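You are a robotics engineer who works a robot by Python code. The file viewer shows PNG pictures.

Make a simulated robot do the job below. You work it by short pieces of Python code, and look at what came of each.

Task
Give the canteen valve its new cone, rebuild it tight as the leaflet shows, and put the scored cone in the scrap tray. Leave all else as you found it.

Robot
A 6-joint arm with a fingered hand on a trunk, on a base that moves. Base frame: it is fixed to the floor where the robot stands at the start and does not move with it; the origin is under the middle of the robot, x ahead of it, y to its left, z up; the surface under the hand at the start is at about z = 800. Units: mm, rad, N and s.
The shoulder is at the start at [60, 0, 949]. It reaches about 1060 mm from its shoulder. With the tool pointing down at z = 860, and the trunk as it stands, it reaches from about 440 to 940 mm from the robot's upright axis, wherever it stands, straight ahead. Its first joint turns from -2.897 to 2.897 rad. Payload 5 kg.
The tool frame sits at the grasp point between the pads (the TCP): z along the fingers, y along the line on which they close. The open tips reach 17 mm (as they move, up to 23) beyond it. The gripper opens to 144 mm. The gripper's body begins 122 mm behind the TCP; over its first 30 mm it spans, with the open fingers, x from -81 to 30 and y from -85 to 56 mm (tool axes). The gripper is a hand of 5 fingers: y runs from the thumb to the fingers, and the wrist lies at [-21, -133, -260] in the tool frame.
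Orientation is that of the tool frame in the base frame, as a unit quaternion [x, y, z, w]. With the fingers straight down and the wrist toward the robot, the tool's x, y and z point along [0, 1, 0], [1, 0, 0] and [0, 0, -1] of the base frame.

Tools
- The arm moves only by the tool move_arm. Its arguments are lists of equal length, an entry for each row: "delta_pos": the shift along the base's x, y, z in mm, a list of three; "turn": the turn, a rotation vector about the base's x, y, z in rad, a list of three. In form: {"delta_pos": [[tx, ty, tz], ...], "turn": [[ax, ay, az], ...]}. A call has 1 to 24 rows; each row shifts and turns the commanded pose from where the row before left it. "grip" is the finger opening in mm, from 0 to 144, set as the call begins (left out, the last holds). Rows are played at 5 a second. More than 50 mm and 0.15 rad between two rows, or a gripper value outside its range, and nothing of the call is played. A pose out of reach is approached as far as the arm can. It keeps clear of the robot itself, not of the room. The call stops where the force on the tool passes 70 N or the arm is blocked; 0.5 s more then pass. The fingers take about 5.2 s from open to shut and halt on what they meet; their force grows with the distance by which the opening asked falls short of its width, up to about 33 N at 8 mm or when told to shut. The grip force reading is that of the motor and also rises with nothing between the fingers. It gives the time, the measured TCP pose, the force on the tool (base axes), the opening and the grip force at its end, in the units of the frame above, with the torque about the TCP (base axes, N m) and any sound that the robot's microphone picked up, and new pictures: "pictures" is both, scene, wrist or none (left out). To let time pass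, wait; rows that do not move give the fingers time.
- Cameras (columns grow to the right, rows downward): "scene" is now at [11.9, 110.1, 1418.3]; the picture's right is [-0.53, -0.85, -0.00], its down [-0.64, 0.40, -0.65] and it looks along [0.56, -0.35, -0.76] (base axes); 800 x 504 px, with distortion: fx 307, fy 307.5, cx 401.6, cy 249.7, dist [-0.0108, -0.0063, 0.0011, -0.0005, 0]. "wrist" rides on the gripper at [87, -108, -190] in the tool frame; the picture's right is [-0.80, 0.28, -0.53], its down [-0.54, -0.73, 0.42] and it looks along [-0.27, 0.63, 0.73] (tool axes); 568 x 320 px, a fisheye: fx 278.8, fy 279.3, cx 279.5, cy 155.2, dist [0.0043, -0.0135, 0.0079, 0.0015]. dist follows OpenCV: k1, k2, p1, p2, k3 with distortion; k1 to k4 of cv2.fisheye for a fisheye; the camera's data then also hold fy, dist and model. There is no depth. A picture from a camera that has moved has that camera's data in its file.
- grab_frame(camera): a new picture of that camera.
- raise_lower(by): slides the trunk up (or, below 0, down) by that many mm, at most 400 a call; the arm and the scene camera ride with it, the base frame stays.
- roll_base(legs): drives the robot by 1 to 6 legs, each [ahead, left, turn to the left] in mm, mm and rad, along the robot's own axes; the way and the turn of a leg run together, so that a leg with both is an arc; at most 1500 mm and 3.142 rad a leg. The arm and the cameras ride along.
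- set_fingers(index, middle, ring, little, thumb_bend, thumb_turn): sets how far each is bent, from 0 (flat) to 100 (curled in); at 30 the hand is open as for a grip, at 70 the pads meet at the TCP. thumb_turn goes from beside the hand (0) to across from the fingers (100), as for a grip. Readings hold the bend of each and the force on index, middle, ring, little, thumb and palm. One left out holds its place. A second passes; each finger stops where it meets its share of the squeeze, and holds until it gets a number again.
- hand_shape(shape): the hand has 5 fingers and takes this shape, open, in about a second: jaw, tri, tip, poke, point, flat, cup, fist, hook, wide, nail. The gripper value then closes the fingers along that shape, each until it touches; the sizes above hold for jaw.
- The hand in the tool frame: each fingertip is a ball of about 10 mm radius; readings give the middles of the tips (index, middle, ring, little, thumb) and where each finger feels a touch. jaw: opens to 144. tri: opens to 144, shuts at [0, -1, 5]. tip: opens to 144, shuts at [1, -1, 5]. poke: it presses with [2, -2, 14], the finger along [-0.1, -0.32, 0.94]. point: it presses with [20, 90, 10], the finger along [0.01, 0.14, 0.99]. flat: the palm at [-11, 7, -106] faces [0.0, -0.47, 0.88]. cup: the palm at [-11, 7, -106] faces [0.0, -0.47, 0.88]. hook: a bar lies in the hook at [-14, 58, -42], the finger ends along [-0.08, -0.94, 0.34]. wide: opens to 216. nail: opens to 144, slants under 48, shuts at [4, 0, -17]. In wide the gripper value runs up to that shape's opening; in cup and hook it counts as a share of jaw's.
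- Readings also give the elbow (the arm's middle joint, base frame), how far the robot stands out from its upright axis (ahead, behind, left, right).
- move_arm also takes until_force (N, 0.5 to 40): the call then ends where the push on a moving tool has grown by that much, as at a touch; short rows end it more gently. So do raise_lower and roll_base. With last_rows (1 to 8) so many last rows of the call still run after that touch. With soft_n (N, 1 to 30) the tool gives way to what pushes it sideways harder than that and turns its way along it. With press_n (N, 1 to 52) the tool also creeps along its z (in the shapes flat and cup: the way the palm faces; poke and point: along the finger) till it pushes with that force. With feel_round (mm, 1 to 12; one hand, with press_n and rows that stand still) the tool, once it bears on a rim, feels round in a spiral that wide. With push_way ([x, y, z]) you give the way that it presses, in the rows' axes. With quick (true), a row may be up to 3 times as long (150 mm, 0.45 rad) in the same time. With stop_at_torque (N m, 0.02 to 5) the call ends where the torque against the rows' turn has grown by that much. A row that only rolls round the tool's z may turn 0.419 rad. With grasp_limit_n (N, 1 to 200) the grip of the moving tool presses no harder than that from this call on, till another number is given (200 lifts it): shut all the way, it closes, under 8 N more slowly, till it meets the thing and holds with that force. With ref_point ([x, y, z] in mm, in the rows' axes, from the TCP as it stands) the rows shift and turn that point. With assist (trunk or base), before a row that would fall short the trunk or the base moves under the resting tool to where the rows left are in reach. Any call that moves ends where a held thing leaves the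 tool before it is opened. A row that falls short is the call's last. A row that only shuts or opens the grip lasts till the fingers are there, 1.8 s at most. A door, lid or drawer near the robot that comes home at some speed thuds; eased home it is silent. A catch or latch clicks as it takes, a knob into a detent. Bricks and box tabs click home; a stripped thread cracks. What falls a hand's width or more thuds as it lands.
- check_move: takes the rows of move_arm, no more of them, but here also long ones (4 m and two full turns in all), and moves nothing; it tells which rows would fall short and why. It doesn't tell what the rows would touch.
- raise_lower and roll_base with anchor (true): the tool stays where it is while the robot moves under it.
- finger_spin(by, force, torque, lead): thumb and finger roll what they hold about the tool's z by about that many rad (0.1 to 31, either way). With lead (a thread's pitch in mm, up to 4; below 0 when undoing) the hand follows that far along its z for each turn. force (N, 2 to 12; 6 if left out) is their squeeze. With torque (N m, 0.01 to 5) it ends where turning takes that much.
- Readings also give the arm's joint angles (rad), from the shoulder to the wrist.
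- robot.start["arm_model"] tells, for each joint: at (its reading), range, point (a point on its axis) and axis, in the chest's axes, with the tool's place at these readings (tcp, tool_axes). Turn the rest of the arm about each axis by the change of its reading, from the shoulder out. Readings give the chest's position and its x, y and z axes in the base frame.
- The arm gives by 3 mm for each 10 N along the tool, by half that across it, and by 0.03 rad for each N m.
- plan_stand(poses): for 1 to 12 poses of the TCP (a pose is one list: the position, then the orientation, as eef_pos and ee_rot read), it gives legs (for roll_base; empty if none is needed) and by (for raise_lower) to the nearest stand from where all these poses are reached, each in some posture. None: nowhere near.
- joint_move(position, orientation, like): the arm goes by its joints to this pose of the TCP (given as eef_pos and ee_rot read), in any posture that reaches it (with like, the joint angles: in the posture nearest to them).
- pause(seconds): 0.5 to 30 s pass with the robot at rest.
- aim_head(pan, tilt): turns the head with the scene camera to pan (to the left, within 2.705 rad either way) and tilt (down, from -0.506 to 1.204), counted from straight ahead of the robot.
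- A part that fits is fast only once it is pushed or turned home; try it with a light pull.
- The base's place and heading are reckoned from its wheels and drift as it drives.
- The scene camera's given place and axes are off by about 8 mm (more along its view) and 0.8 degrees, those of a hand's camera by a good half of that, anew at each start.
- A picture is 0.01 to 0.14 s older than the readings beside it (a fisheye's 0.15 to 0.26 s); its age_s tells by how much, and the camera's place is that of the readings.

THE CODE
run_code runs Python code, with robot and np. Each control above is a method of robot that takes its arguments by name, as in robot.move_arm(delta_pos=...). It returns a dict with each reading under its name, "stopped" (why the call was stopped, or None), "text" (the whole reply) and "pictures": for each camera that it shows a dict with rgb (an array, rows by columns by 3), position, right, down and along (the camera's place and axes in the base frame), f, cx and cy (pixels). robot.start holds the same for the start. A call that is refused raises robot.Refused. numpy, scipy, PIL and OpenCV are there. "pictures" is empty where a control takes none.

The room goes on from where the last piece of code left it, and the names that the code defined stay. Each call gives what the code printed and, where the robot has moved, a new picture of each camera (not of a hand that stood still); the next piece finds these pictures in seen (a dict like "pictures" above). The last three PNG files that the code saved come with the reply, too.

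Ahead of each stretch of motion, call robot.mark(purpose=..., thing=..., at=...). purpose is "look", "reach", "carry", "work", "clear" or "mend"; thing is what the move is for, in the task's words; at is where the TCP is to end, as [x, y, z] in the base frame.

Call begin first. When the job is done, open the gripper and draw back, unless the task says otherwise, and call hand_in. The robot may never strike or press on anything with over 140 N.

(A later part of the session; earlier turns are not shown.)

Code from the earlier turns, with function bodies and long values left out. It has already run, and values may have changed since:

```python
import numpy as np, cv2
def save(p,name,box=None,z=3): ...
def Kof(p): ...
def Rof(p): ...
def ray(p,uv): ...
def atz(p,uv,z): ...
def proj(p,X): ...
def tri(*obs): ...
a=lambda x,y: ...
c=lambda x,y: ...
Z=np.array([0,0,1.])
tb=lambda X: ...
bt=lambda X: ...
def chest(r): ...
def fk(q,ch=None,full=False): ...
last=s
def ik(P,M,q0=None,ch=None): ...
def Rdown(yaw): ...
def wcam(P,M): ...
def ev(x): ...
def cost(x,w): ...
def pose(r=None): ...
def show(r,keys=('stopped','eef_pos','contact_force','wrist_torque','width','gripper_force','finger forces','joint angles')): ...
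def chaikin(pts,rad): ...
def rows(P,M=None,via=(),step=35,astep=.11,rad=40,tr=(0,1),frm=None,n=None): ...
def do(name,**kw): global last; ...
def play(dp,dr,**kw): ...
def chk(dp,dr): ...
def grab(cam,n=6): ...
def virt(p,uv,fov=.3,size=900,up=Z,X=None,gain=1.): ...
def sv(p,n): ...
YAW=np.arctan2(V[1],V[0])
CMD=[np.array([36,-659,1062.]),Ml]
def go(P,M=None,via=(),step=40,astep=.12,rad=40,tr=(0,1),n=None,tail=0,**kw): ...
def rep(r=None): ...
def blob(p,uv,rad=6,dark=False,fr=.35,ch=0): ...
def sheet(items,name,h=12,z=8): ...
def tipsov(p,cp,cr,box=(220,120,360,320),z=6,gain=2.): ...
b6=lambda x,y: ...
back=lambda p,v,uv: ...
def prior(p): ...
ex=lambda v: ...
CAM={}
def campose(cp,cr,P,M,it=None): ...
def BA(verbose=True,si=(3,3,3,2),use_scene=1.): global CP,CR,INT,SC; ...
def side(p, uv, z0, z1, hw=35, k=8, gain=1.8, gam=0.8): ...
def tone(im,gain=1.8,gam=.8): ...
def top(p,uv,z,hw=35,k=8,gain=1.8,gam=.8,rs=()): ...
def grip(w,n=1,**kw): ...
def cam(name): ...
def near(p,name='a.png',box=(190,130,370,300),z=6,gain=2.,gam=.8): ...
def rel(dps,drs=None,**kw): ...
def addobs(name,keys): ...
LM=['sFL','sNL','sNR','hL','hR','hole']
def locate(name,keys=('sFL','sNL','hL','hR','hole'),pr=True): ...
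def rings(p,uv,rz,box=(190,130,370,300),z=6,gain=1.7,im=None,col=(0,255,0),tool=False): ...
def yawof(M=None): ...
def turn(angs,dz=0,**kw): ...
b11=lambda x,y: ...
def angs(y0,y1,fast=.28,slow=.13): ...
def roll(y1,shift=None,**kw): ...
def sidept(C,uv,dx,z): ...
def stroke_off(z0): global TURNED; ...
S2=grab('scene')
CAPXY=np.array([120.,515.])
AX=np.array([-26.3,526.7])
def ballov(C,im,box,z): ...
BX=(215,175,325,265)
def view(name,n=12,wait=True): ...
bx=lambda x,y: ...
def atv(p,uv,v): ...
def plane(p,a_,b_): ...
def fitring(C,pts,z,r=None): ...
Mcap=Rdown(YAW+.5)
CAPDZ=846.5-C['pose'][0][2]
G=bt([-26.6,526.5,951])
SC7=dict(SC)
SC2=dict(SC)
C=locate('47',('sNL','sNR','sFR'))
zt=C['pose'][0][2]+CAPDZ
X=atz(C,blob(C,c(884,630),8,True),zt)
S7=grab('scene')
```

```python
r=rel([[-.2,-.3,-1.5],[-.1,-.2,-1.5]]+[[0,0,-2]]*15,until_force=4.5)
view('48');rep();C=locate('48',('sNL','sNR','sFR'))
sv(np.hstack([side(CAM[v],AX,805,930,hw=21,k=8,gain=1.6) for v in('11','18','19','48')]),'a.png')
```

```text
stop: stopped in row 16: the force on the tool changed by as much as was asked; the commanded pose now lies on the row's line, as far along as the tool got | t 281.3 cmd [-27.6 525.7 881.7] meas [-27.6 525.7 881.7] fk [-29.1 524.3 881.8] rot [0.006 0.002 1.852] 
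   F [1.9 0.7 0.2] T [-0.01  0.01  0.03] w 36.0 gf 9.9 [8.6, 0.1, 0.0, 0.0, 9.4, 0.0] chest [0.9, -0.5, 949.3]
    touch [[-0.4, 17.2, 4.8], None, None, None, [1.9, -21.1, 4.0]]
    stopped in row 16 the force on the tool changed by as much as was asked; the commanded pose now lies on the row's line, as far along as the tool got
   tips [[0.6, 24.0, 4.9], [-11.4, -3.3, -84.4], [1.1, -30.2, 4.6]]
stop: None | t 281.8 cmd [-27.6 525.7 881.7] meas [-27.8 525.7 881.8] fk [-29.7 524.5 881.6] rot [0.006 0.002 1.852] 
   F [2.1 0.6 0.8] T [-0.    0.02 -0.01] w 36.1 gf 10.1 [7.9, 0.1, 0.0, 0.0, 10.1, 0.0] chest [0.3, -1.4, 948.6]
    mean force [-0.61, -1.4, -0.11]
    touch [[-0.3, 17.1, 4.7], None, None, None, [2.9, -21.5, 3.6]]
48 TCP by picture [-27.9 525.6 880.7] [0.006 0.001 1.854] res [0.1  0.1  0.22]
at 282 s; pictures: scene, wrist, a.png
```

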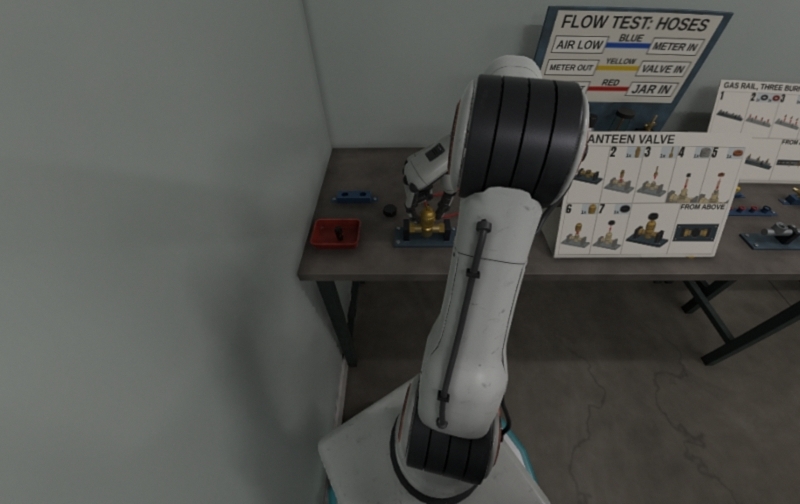

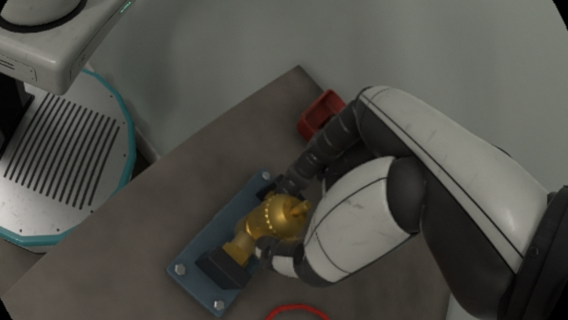

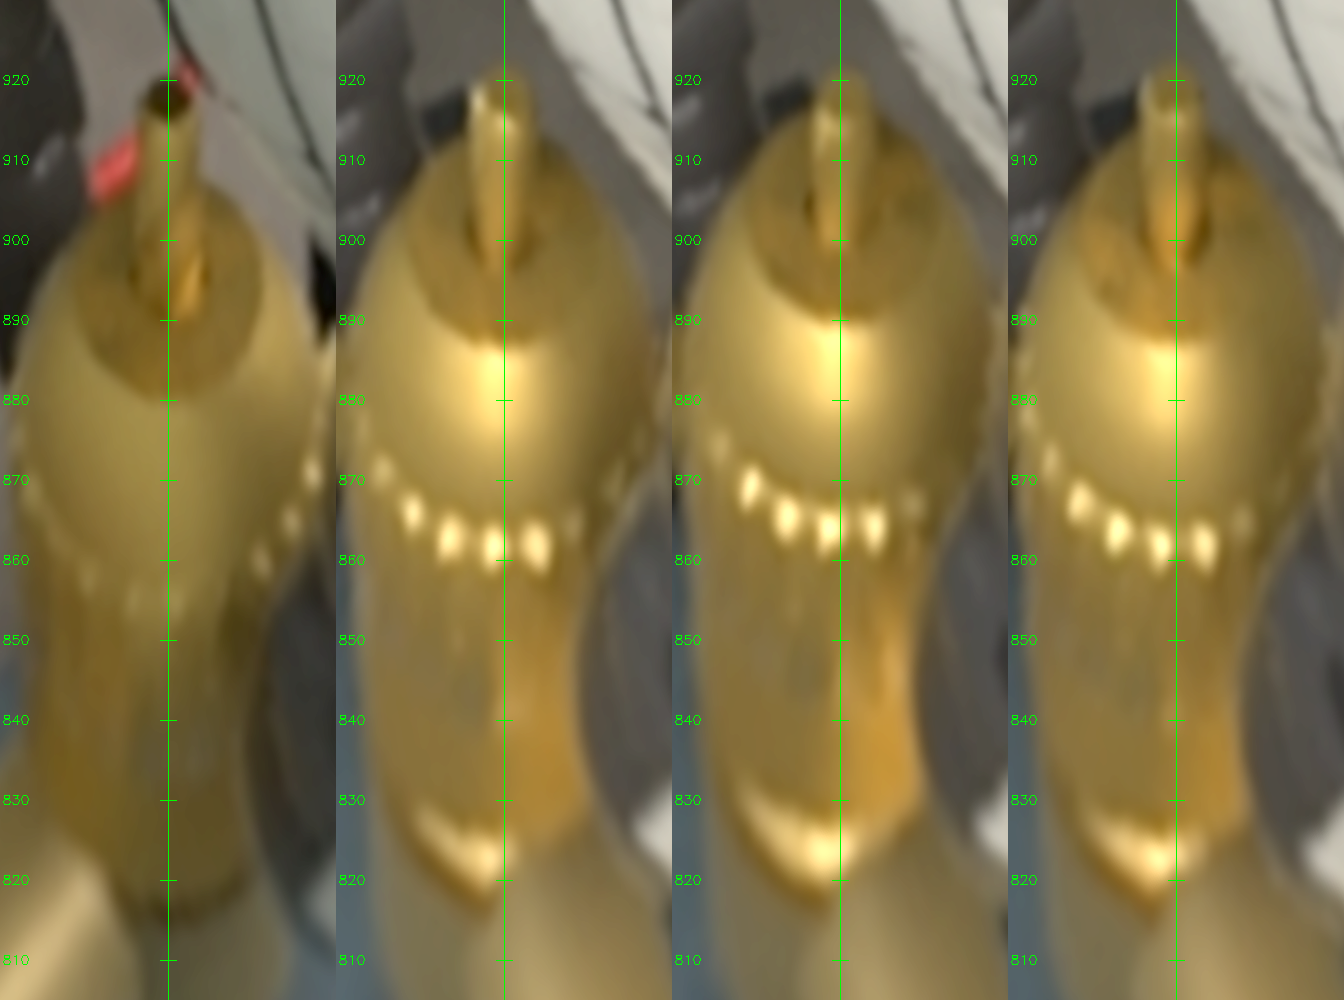

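```python
CMD[0]=bt([-29.3,525.6,881.7])
robot.mark(purpose='work',thing='valve cap',at=bt([*AX,877]).tolist())
r=rel([[.5,.2,-.8],[.4,.2,-.7]])
OFF=np.array([0,-1.9,0])
r=turn([-.06,-.11]+[-.148]*20+[-.11,-.05],dz=-1.0,stop_at_torque=.3);ON=3.29
view('49');rep();C=locate('49',('sNL','sFL','sFR'))
sv(np.hstack([side(CAM[v],AX,805,930,hw=21,k=8,gain=1.6) for v in('11','14','48','49')]),'a.png')
```

```text
stop: None | t 282.2 cmd [-28.4 526.  880.2] meas [-27.7 526.  881.6] fk [-28.5 524.6 881.3] rot [0.005 0.005 1.852] 
   F [ 1.7 -2.5  1.6] T [ 0.01 -0.02  0.02] w 36.1 gf 10.1 [9.1, 0.0, 0.0, 0.0, 9.3, 0.1] chest [0.2, -1.2, 948.6]
    touch [[0.0, 17.0, 4.5], None, None, None, [1.7, -21.6, 3.6]]
   tips [[0.6, 24.0, 4.9], [-11.4, -3.3, -84.4], [1.1, -30.2, 4.6]]
stop: None | t 287.5 cmd [-24.7 526.8 879.2] meas [-24.4 528.7 880.7] fk [-25.  526.6 880.4] rot [-0.    -0.005 -1.437] 
   F [-2.6 -0.6  1. ] T [-0.05 -0.05  0.02] w 36.0 gf 10.4 [8.2, 0.0, 0.0, 0.0, 10.1, 0.0] chest [0.6, -0.3, 948.2]
    touch [[1.1, 17.8, 5.1], None, None, None, [1.0, -20.7, 3.8]]
   yaw -1.437 tips [[0.6, 24.0, 4.9], [-11.4, -3.3, -84.4], [1.0, -29.8, 4.0]]
stop: None | t 288.0 cmd [-24.7 526.8 879.2] meas [-24.3 528.6 880.7] fk [-25.4 526.9 880.7] rot [-0.001 -0.007 -1.435] 
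   F [-1.6  0.1  1.5] T [ 0.01 -0.02  0.05] w 36.0 gf 10.3 [8.0, 0.1, 0.0, 0.1, 10.1, 0.1] chest [0.5, -0.3, 948.2]
    mean force [0.84, 1.84, 1.34]
    touch [[-0.6, 18.3, 4.9], None, None, None, [1.3, -21.3, 3.9]]
49 TCP by picture [-24.8 527.2 879.2] [-0.003 -0.006 -1.437] res [0.16 0.24 0.23]
at 288 s; pictures: scene, wrist, a.png
```

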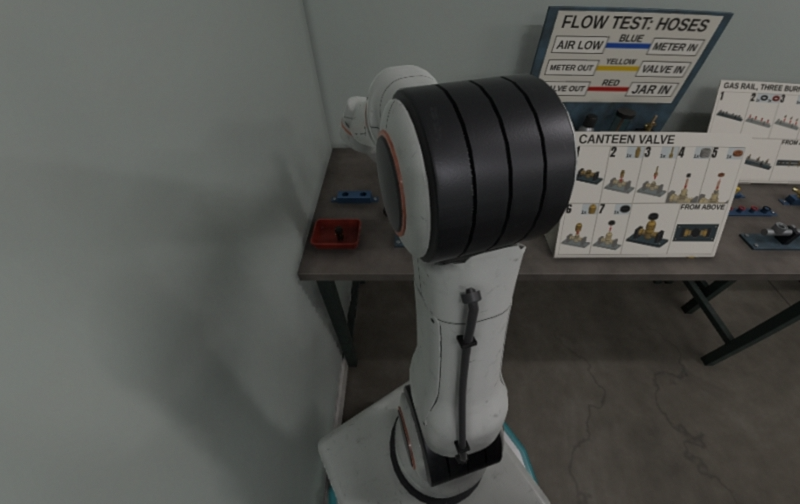

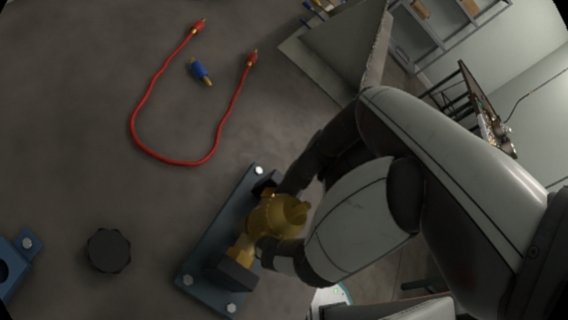

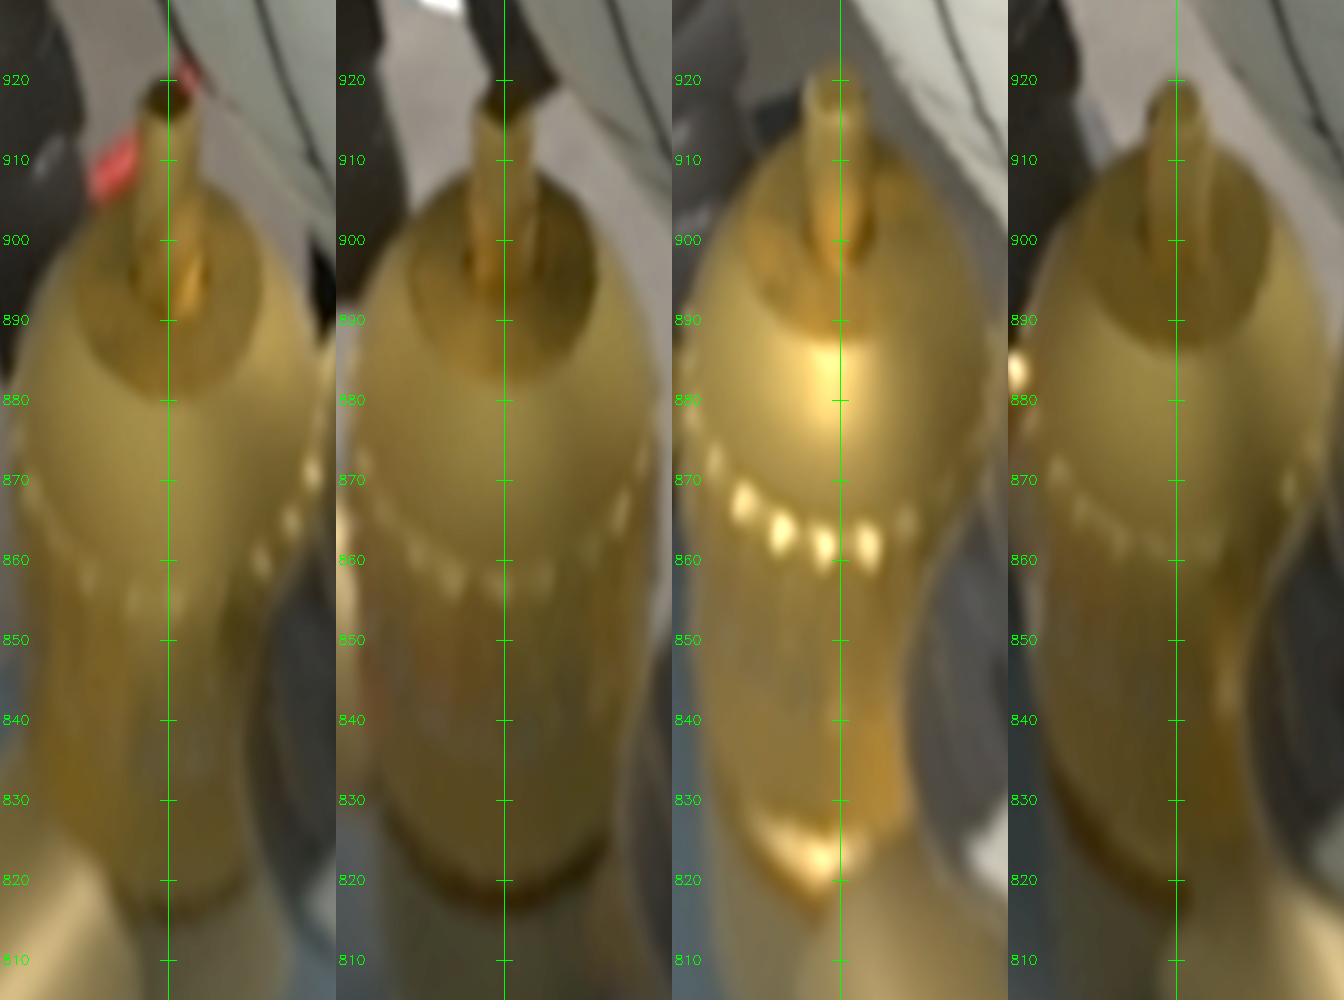

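```python
import io,contextlib
def stroke_on(z0,tq=.3,gf=10):
    global ON
    with contextlib.redirect_stdout(io.StringIO()):
        grip(48);r=roll(1.85,(np.array([-27.,526.1,z0])-tb(CMD[0]),'first'))
    if r['stopped']: rep();return r
    r=grip(28,grasp_limit_n=gf)
    r=roll(-2.1,([.9,.3,-1.0],'all'),stop_at_torque=tq);ON+=1.85-yawof(pose()[1]);print('ON',ON)
    return r
robot.mark(purpose='work',thing='valve cap',at=bt([*AX,878]).tolist())
r=stroke_on(881.3)
if not r['stopped']: r=stroke_on(880.5)
view('50');C=locate('50',('sNL','sFL','sFR'))
sv(np.hstack([side(CAM[v],AX,805,930,hw=21,k=8,gain=1.6) for v in('11','14','49','50')]),'a.png')
```

```text
stop: None | t 295.8 cmd [-27.  526.1 881.3] meas [-27.7 526.7 880.3] fk [-27.9 525.  881.8] rot [0.006 0.002 1.856] 
   F [-0.9  0.3 -0.7] T [0.01 0.03 0.  ] w 34.6 gf 9.9 [9.5, 0.0, 0.1, 0.0, 9.2, 0.1] chest [0.4, -0.7, 948.4]
    mean force [0.08, -0.1, 0.08]
    touch [[0.8, 18.1, 5.6], None, None, None, [0.0, -20.6, 3.2]]
   tips [[-0.2, 26.6, 4.4], [-12.4, -4.3, -77.8], [-0.6, -28.3, 3.9]]
stop: None | t 300.4 cmd [-26.1 526.4 880.3] meas [-27.4 527.  881. ] fk [-27.1 525.4 880.7] rot [ 0.001 -0.003 -2.094] 
   F [1.5 1.  0.3] T [0.06 0.   0.05] w 33.3 gf 10.1 [9.7, 0.0, 0.0, 0.0, 9.0, 0.1] chest [0.6, -0.5, 948.4]
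    touch [[0.4, 18.6, 5.9], None, None, None, [0.1, -19.6, 4.4]]
   rows 21 yaw -2.094 tips [[0.4, 25.8, 6.4], [-12.6, -3.1, -83.1], [-0.6, -27.5, 3.8]]
ON 7.233889786262097
stop: None | t 308.5 cmd [-27.  526.1 880.5] meas [-26.7 525.  879.9] fk [-28.1 525.3 881.4] rot [-0.001 -0.002  1.852] 
   F [ 0.5  0.1 -0.2] T [-0.03 -0.02  0.06] w 35.2 gf 9.8 [8.2, 0.0, 0.0, 0.0, 8.9, 0.0] chest [0.4, -0.8, 948.4]
    mean force [0.0, -0.17, 0.09]
    touch [[-1.3, 18.9, 5.1], None, None, None, [-0.2, -19.4, 3.6]]
   tips [[0.5, 25.4, 4.5], [-11.6, -3.6, -82.0], [0.3, -28.4, 3.9]]
stop: None | t 313.1 cmd [-26.1 526.4 879.5] meas [-27.  526.  878.8] fk [-26.8 525.2 879.9] rot [ 0.001 -0.003 -2.099] 
   F [ 1.8  0.5 -0.1] T [0.03 0.02 0.03] w 35.5 gf 10.4 [9.2, 0.0, 0.0, 0.0, 8.1, 0.1] chest [0.7, -0.6, 948.4]
    touch [[0.2, 19.8, 5.6], None, None, None, [-1.0, -20.3, 4.4]]
   rows 21 yaw -2.099 tips [[0.0, 27.1, 6.7], [-11.0, -3.5, -83.0], [0.0, -28.2, 3.8]]
ON 11.183269367804323
50 TCP by picture [-26.5 526.7 879. ] [-0.001 -0.004 -2.097] res [0.14 0.16 0.03]
at 314 s; pictures: scene, wrist, a.png
```

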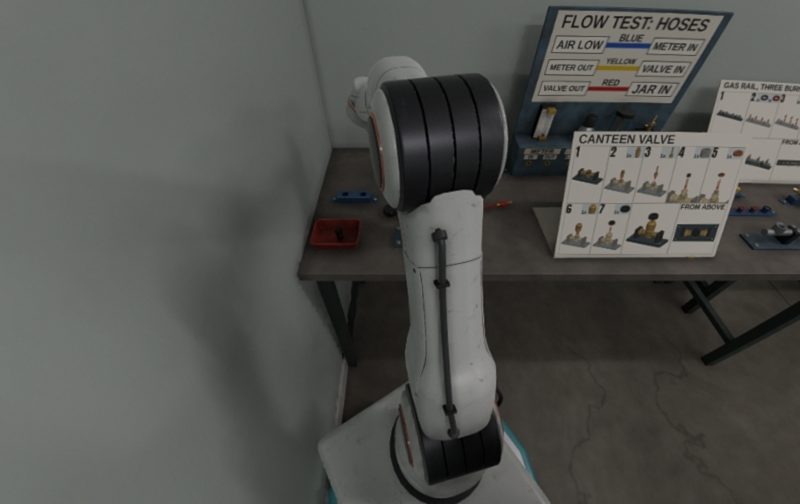

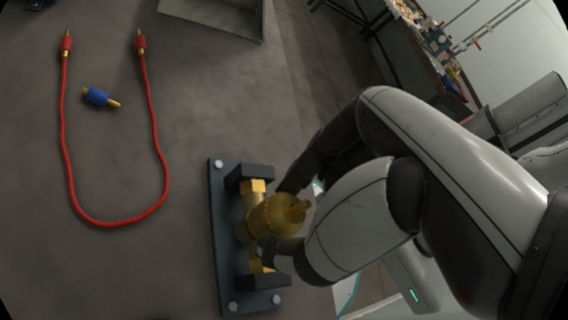

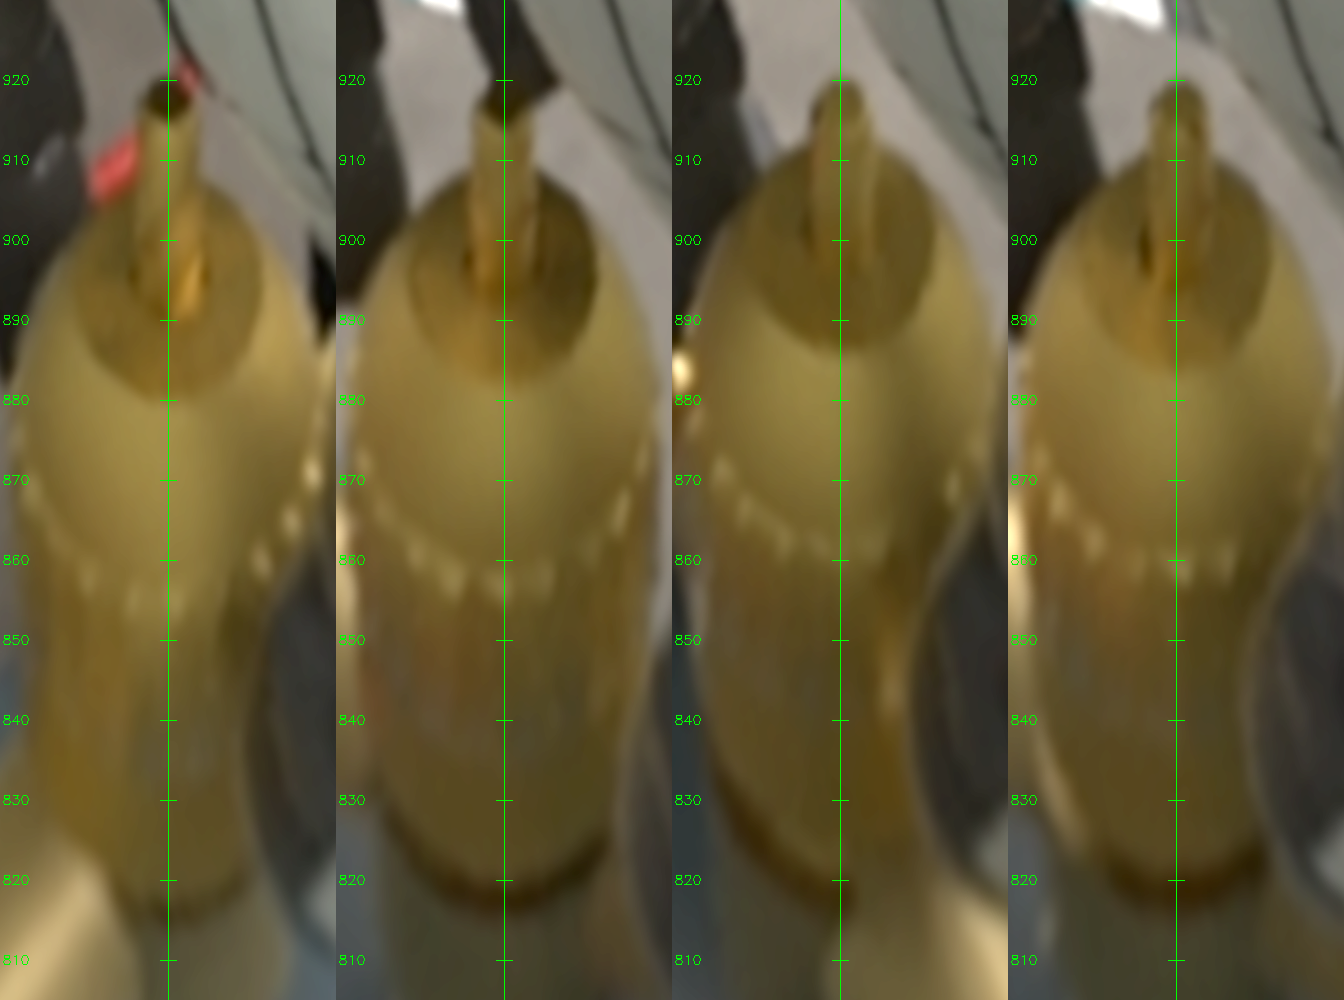

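```python
robot.mark(purpose='work',thing='valve cap',at=bt([*AX,878]).tolist())
for z0 in (879.7,879.2,879.):
    r=stroke_on(z0,tq=.25)
    if r['stopped']: break
view('51');C=locate('51',('sNL','sFL','sFR'))
sv(np.hstack([side(CAM[v],AX,805,930,hw=21,k=8,gain=1.6) for v in('11','14','50','51')]),'a.png')
```

```text
stop: None | t 321.1 cmd [-27.  526.1 879.7] meas [-27.2 527.  880.1] fk [-27.8 524.8 880.6] rot [ 0.001 -0.003  1.854] 
   F [ 2.2  0.4 -1. ] T [ 0.03 -0.06  0.  ] w 35.5 gf 10.3 [7.3, 0.1, 0.1, 0.1, 9.2, 0.0] chest [0.4, -0.9, 948.3]
    mean force [-0.26, -1.18, -0.02]
    touch [[0.8, 19.6, 5.3], None, None, None, [0.2, -20.2, 4.0]]
   tips [[0.7, 25.6, 5.0], [-12.2, -4.7, -74.3], [0.0, -27.6, 3.8]]
stop: None | t 325.6 cmd [-26.1 526.4 878.7] meas [-27.8 526.6 878.5] fk [-27.2 525.7 879.8] rot [-0.001 -0.002 -2.094] 
   F [ 1.9  1.1 -0.2] T [-0.01  0.02  0.05] w 33.6 gf 10.0 [9.0, 0.0, 0.0, 0.0, 8.6, 0.0] chest [0.7, -0.5, 948.4]
    touch [[0.3, 20.1, 4.9], None, None, None, [0.0, -18.3, 3.8]]
   rows 21 yaw -2.094 tips [[0.1, 27.1, 4.7], [-12.2, -3.6, -83.1], [-0.1, -26.8, 4.3]]
ON 15.127159215935945
stop: None | t 333.1 cmd [-27.  526.1 879.2] meas [-26.1 525.4 878.8] fk [-27.8 524.7 879.2] rot [ 0.004 -0.002  1.854] 
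   F [ 0.9 -0.1  0.7] T [0.01 0.01 0.03] w 37.2 gf 9.9 [8.1, 0.0, 0.0, 0.0, 9.0, 0.0] chest [0.4, -0.8, 948.3]
    mean force [0.07, -0.62, -0.23]
    touch [[-0.7, 19.1, 5.7], None, None, None, [0.7, -21.0, 3.9]]
   tips [[0.0, 26.7, 5.4], [-11.8, -4.7, -76.6], [0.0, -30.5, 4.2]]
stop: None | t 337.8 cmd [-26.1 526.4 878.2] meas [-26.8 527.4 878.2] fk [-27.6 525.2 878.2] rot [-0.002  0.001 -2.097] 
   F [ 2.4  1.6 -0.8] T [-0.04  0.    0.06] w 36.8 gf 10.3 [9.2, 0.0, 0.1, 0.1, 7.5, 0.0] chest [0.5, -0.5, 948.4]
    touch [[-1.8, 19.7, 5.1], None, None, None, [2.5, -18.4, 4.4]]
   rows 21 yaw -2.097 tips [[0.1, 28.3, 4.8], [-12.3, -3.1, -82.4], [1.3, -27.6, 3.9]]
ON 19.073794783117695
stop: None | t 346.7 cmd [-27.  526.1 879. ] meas [-27.8 525.1 879.6] fk [-28.  524.1 880. ] rot [ 0.001 -0.003  1.856] 
   F [ 1.5  0.5 -0.1] T [-0.02  0.02 -0.02] w 35.9 gf 10.1 [6.9, 0.1, 0.1, 0.0, 9.3, 0.1] chest [0.3, -0.9, 948.4]
    mean force [-0.12, -1.14, 0.06]
    touch [[0.9, 18.4, 5.4], None, None, None, [-0.6, -20.5, 4.0]]
   tips [[0.0, 26.1, 5.4], [-11.6, -3.7, -83.7], [0.6, -29.3, 3.6]]
stop: None | t 351.4 cmd [-26.1 526.4 878. ] meas [-28.7 526.7 878.8] fk [-28.1 525.9 880.8] rot [-0.    -0.005 -2.104] 
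   F [2.6 3.4 0.7] T [ 0.05 -0.08  0.08] w 33.9 gf 9.9 [8.6, 0.0, 0.1, 0.0, 7.9, 0.1] chest [0.6, -0.6, 948.4]
    touch [[0.9, 20.0, 6.2], None, None, None, [0.1, -18.3, 3.8]]
   rows 21 yaw -2.104 tips [[0.6, 26.9, 6.0], [-11.7, -2.9, -83.5], [0.7, -27.9, 4.0]]
ON 23.027630488563727
51 TCP by picture [-27.  526.5 878.5] [-0.004 -0.006 -2.103] res [0.14 0.16 0.07]
at 352 s; pictures: scene, wrist, a.png
```

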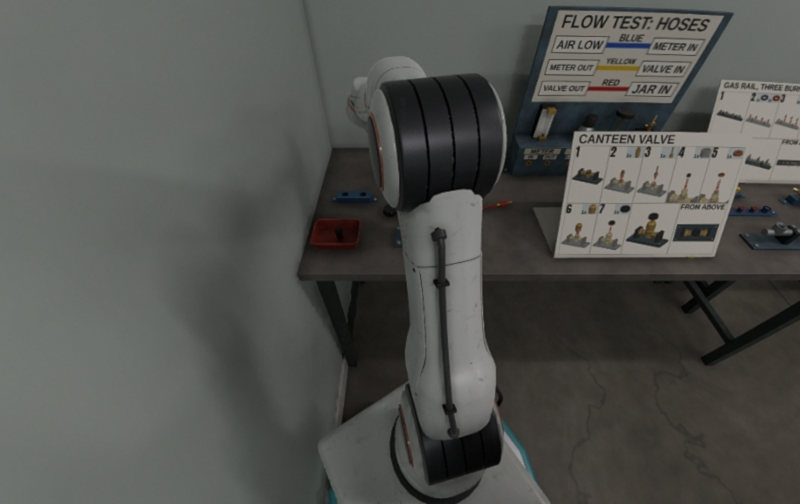

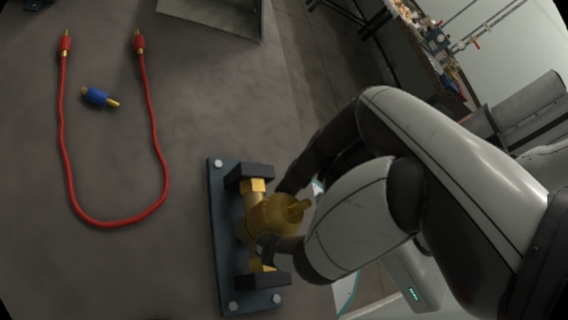

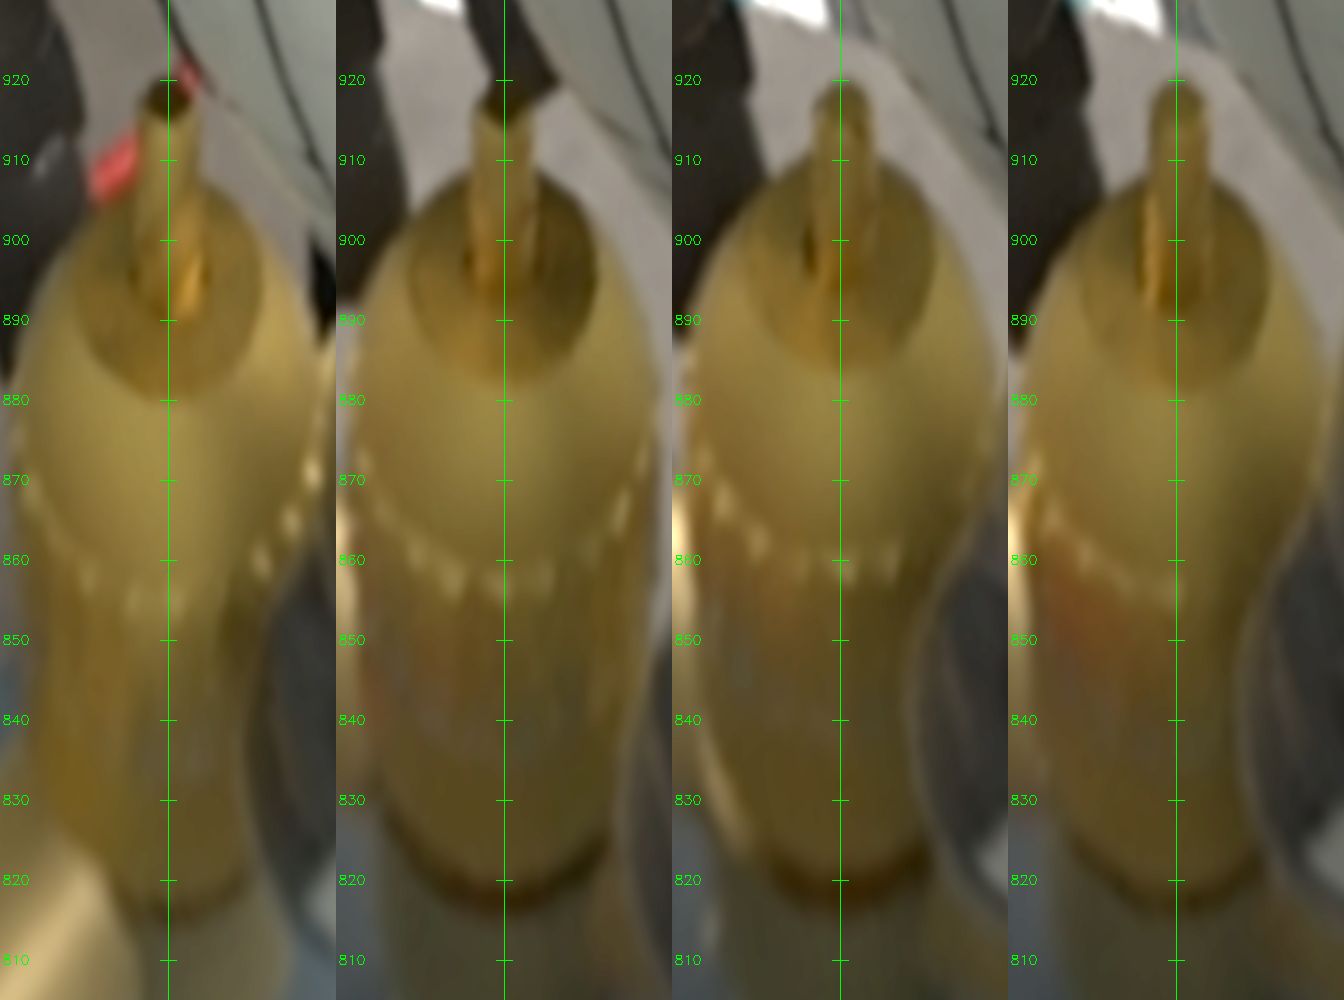

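```python
robot.mark(purpose='work',thing='valve cap',at=bt([*AX,877]).tolist())
grip(48);r=roll(1.85,(np.array([-26.5,526.5,878.3])-tb(CMD[0]),'first'))
r=grip(26,grasp_limit_n=18)
def twist(an,dz=0,**kw):
    global ON
    an=np.array(an,float);y0=yawof(pose()[1]);dp=np.outer(an/an.sum()*dz,Z);yc=yawof()
    r=play(dp,np.outer(an,Z),**kw);y1=yawof(pose()[1]);ON+=y0-y1
    if r['stopped']: CMD[1]=Rdown(YAW+y1);CMD[0]=CMD[0]+Z*dz*(y1-y0)/an.sum()
    else: CMD[1]=Rdown(YAW+yc+an.sum());CMD[0]=CMD[0]+dp.sum(0)
    rep(r);print('   ON',round(ON,3),'yaw',round(y1,3),'tips',[r['fingertips'][i] for i in(0,1,4)]);return r
r=twist([-.08]+[-.149]*23,dz=-.8,stop_at_torque=.3)
view('52');rep();C=locate('52',('sNL','sFL','sFR'))
sv(np.hstack([side(CAM[v],AX,805,930,hw=21,k=8,gain=1.6) for v in('11','51','52')]),'a.png')
```

```text
stop: None | t 354.5 cmd [-26.1 526.4 878. ] meas [-27.1 525.8 879.4] fk [-26.6 525.9 880.3] rot [-0.003 -0.01  -2.092] 
   F [-0.   0.6  0.3] T [ 0.02  0.04 -0.01] w 47.6 gf 0.0 [0.1, 0.1, 0.0, 0.0, 0.0, 0.0] chest [0.6, -0.4, 948.4]
    mean force [0.05, -0.57, -0.39]
   tips [[0.1, 34.6, 6.6], [-11.6, -6.1, -67.4], [0.1, -35.1, 4.4]]
stop: None | t 359.2 cmd [-26.5 526.5 878.3] meas [-28.3 526.5 878.7] fk [-28.5 525.4 879.6] rot [ 0.009 -0.002  1.852] 
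   F [-0.3  1.1  0.5] T [ 0.01 -0.03  0.  ] w 47.6 gf 0.1 [0.1, 0.0, 0.0, 0.0, 0.0, 0.1] chest [0.3, -0.8, 948.4]
   rows 21 yaw 1.852 tips [[0.1, 34.6, 6.6], [-12.2, -5.0, -67.1], [0.1, -35.1, 4.4]]
stop: None | t 360.9 cmd [-26.5 526.5 878.3] meas [-28.5 526.4 879. ] fk [-28.6 524.8 880.1] rot [ 0.007 -0.001  1.852] 
   F [1.6 3.8 0.2] T [-0.03 -0.04  0.01] w 36.5 gf 18.1 [12.9, 0.0, 0.1, 0.1, 16.1, 0.1] chest [0.5, -1.0, 948.4]
    mean force [0.21, -1.01, -0.08]
    touch [[0.7, 19.8, 5.0], None, None, None, [1.2, -19.9, 4.3]]
   tips [[0.9, 25.4, 4.6], [-11.9, -4.6, -81.9], [0.5, -29.2, 4.3]]
stop: stopped in row 20: the torque grew by the amount asked; the commanded pose is now the measured one | t 365.5 cmd [-26.5 526.5 877.7] meas [-28.1 526.3 879.7] fk [-28.1 526.  880.7] rot [ 0.006 -0.001 -0.87 ] 
   F [1.  4.3 0. ] T [ 0.11 -0.05  0.44] w 33.1 gf 17.8 [19.2, 0.1, 0.0, 0.0, 16.5, 0.0] chest [0.2, -0.4, 948.4]
    touch [[-2.2, 20.1, 4.6], None, None, None, [-0.9, -18.8, 3.3]]
    stopped in row 20 the torque grew by the amount asked; the commanded pose is now the measured one
   ON 25.75 yaw -0.87 tips [[0.3, 26.7, 4.5], [-11.6, -3.9, -83.2], [-2.5, -27.0, 3.5]]
stop: None | t 366.0 cmd [-26.5 526.5 877.7] meas [-28.1 526.3 879.6] fk [-28.4 526.5 880.8] rot [ 0.006 -0.001 -0.87 ] 
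   F [ 2.1  2.6 -0.3] T [ 0.06 -0.02  0.48] w 33.8 gf 17.8 [19.2, 0.1, 0.1, 0.0, 16.2, 0.0] chest [0.2, -0.4, 948.4]
    mean force [1.26, -2.44, 0.14]
    touch [[-1.2, 20.9, 5.1], None, None, None, [-0.2, -18.9, 3.9]]
52 TCP by picture [-27.2 525.9 880.2] [ 0.006 -0.001 -0.878] res [0.31 0.3  1.73]
at 366 s; pictures: scene, wrist, a.png
```

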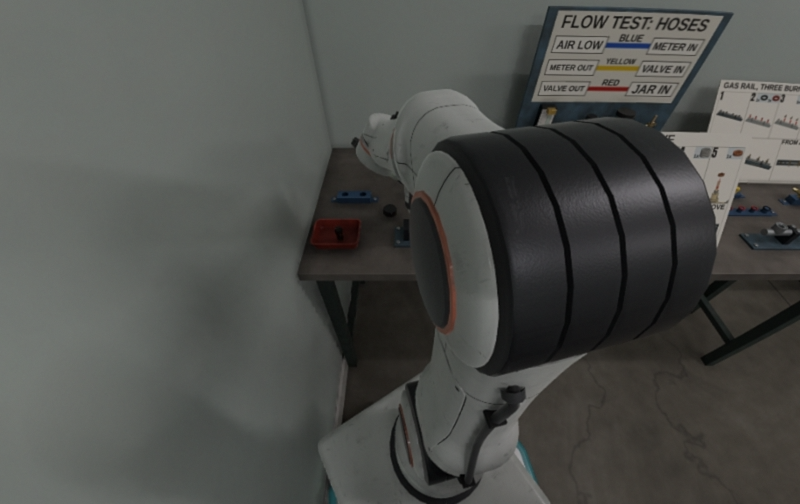

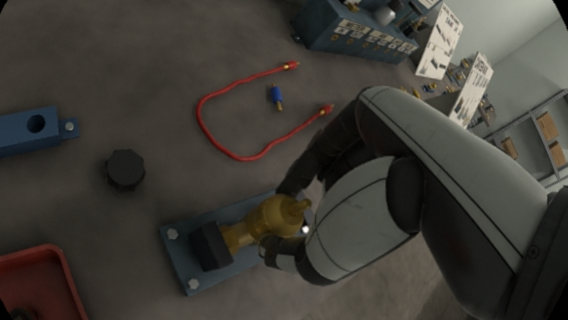

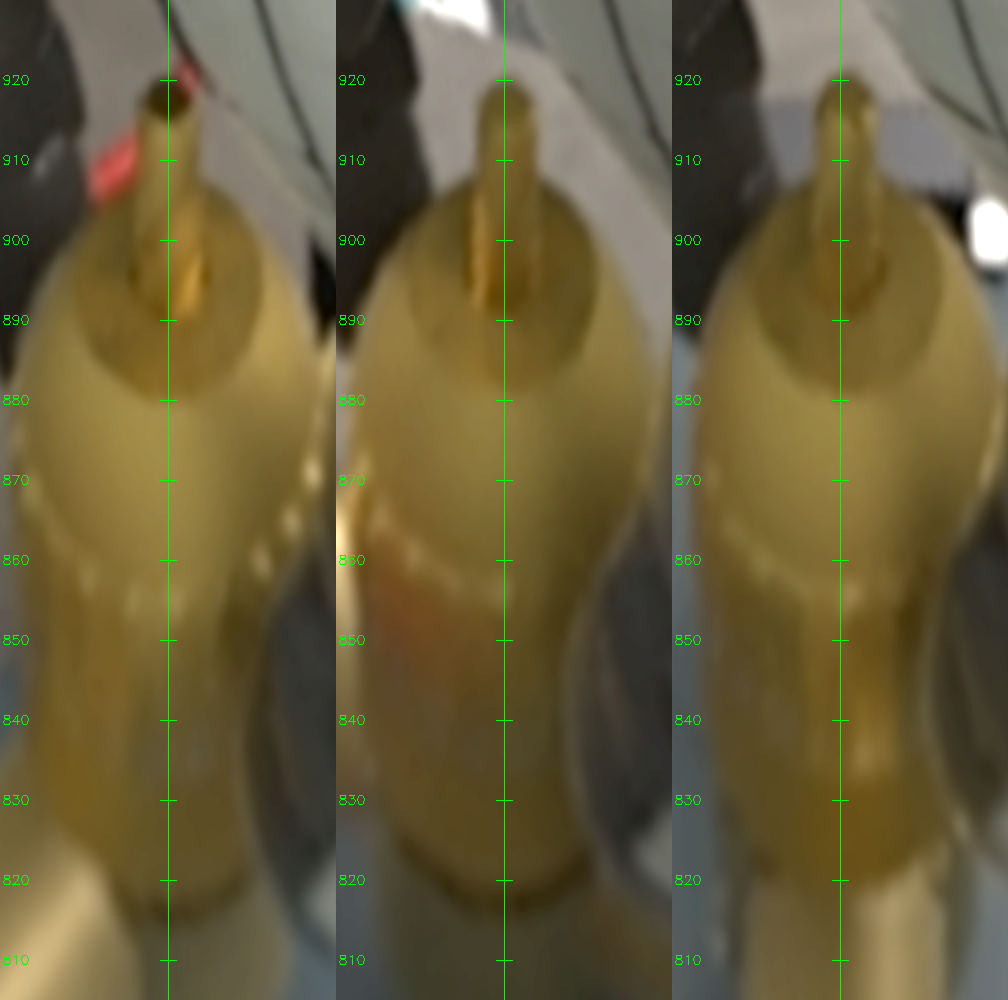

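```python
CMD[0]=bt([-27.4,526.3,879.9])
robot.mark(purpose='work',thing='valve cap',at=CMD[0].tolist())
r=twist([0,-.02,-.03,-.03,-.03,-.02,0],grip=22,grasp_limit_n=25,stop_at_torque=.3)
view('53');rep();C=locate('53',('sNL','sFL','hR','hole'));locate('52',('sNL','sFL','hR','hole'))
sv(np.hstack([side(CAM[v],AX,805,930,hw=21,k=8,gain=1.6) for v in('11','52','53')]),'a.png')
```

```text
stop: None | t 368.2 cmd [-27.4 526.3 879.9] meas [-26.6 523.7 879.4] fk [-25.7 524.3 880.1] rot [ 0.003 -0.004 -1.004] 
   F [ 6.4 -6.3  0.9] T [-0.04 -0.11  0.38] w 33.5 gf 24.9 [21.3, 0.1, 0.0, 0.2, 23.1, 0.0] chest [-0.4, -0.0, 948.6]
    touch [[1.6, 18.8, 5.1], None, None, None, [0.8, -19.3, 4.0]]
   ON 25.884 yaw -1.004 tips [[-0.3, 25.3, 5.4], [-11.6, -3.9, -83.2], [-1.1, -27.6, 4.0]]
stop: None | t 368.8 cmd [-27.4 526.3 879.9] meas [-26.3 523.7 879.4] fk [-26.  523.9 879.9] rot [ 0.003 -0.004 -1.004] 
   F [ 3.9 -6.5  0.5] T [-0.04 -0.03  0.38] w 33.5 gf 25.2 [20.1, 0.1, 0.0, 0.1, 23.9, 0.0] chest [-0.3, 0.1, 948.6]
    mean force [-7.55, -0.93, 0.32]
    touch [[1.4, 18.6, 5.2], None, None, None, [1.2, -20.5, 3.5]]
53 TCP by picture [-25.2 523.9 879.8] [ 0.003 -0.005 -1.005] res [0.1  0.18 0.21 0.25]
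52 TCP by picture [-27.3 526.8 880. ] [ 0.006 -0.    -0.869] res [0.13 0.13 0.13 0.29]
at 369 s; pictures: scene, wrist, a.png
```

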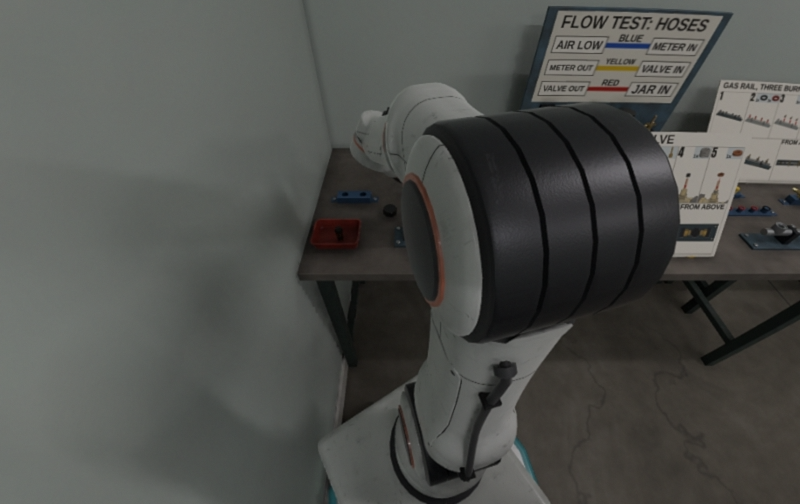

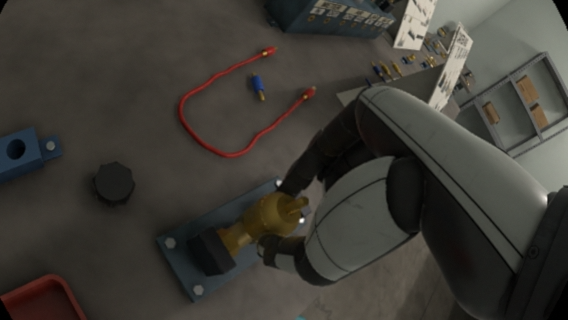

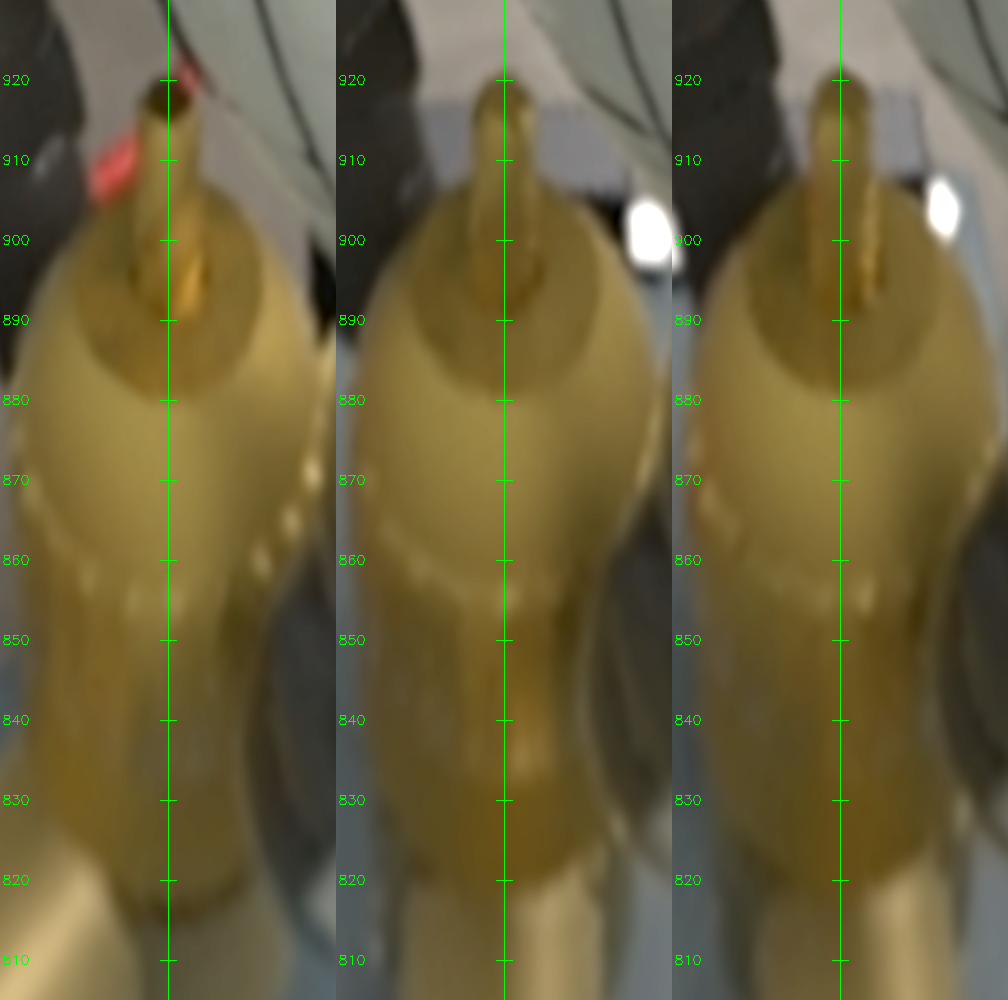

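```python
r=twist([-.035]*10,stop_at_torque=.22)
view('54');rep();C=locate('54',('sNL','sFL','hR','hole'))
def unroll(p,r_=19.,z0=868,z1=888,k=14):
    d=tb(p['position'])[:2]-AX;a0=np.arctan2(d[1],d[0])%(2*np.pi)
    an=np.arange(1.7,4.2,1/(19*k*2));zz=np.arange(z1,z0,-1/k);A,Zz=np.meshgrid(an,zz)
    X=bt(np.stack([AX[0]+r_*np.cos(A),AX[1]+r_*np.sin(A),Zz],-1));q=proj(p,X.reshape(-1,3)).reshape(*A.shape,2).astype(np.float32)
    im=cv2.remap(p['rgb'],q[...,0],q[...,1],cv2.INTER_LANCZOS4).astype(np.float32);hp=im-cv2.GaussianBlur(im,(0,0),40)
    im=np.clip(im*1.5+hp*4,0,255).astype(np.uint8)
    for a_ in np.arange(1.8,4.2,.2): x=int((a_-1.7)*19*k*2);cv2.line(im,(x,0),(x,30),(0,255,0));cv2.putText(im,'%.1f'%a_,(x+2,14),0,.45,(0,255,0))
    return im
sv(np.vstack([unroll(CAM[v]) for v in('52','53','54')]),'a.png')
```

```text
stop: stopped in row 10: the torque grew by the amount asked; the commanded pose is now the measured one | t 371.4 cmd [-27.4 526.3 879.9] meas [-27.3 527.3 879.3] fk [-27.  525.1 879.8] rot [ 0.011 -0.001 -1.299] 
   F [2.1 0.7 0.5] T [0.06 0.   0.49] w 32.8 gf 24.6 [25.5, 0.0, 0.0, 0.0, 22.9, 0.1] chest [0.7, -0.8, 948.7]
    touch [[-1.6, 19.9, 5.1], None, None, None, [0.9, -19.2, 3.6]]
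    stopped in row 10 the torque grew by the amount asked; the commanded pose is now the measured one
   ON 26.179 yaw -1.299 tips [[-0.3, 25.3, 5.4], [-11.6, -3.9, -83.2], [-0.2, -26.6, 3.3]]
stop: None | t 371.9 cmd [-27.4 526.3 879.9] meas [-27.3 527.3 879.3] fk [-27.  525.1 879.8] rot [ 0.01  -0.    -1.301] 
   F [ 2.5  2.2 -0.6] T [ 0.01 -0.01  0.48] w 32.8 gf 24.7 [25.6, 0.1, 0.1, 0.0, 22.9, 0.0] chest [0.7, -0.8, 948.7]
    mean force [-0.03, -3.09, 0.16]
    touch [[-0.9, 20.6, 5.0], None, None, None, [0.4, -19.0, 4.1]]
54 TCP by picture [-26.6 526.3 879.9] [ 0.01  -0.001 -1.301] res [0.14 0.32 0.15]
at 372 s; pictures: scene, wrist, a.png
```

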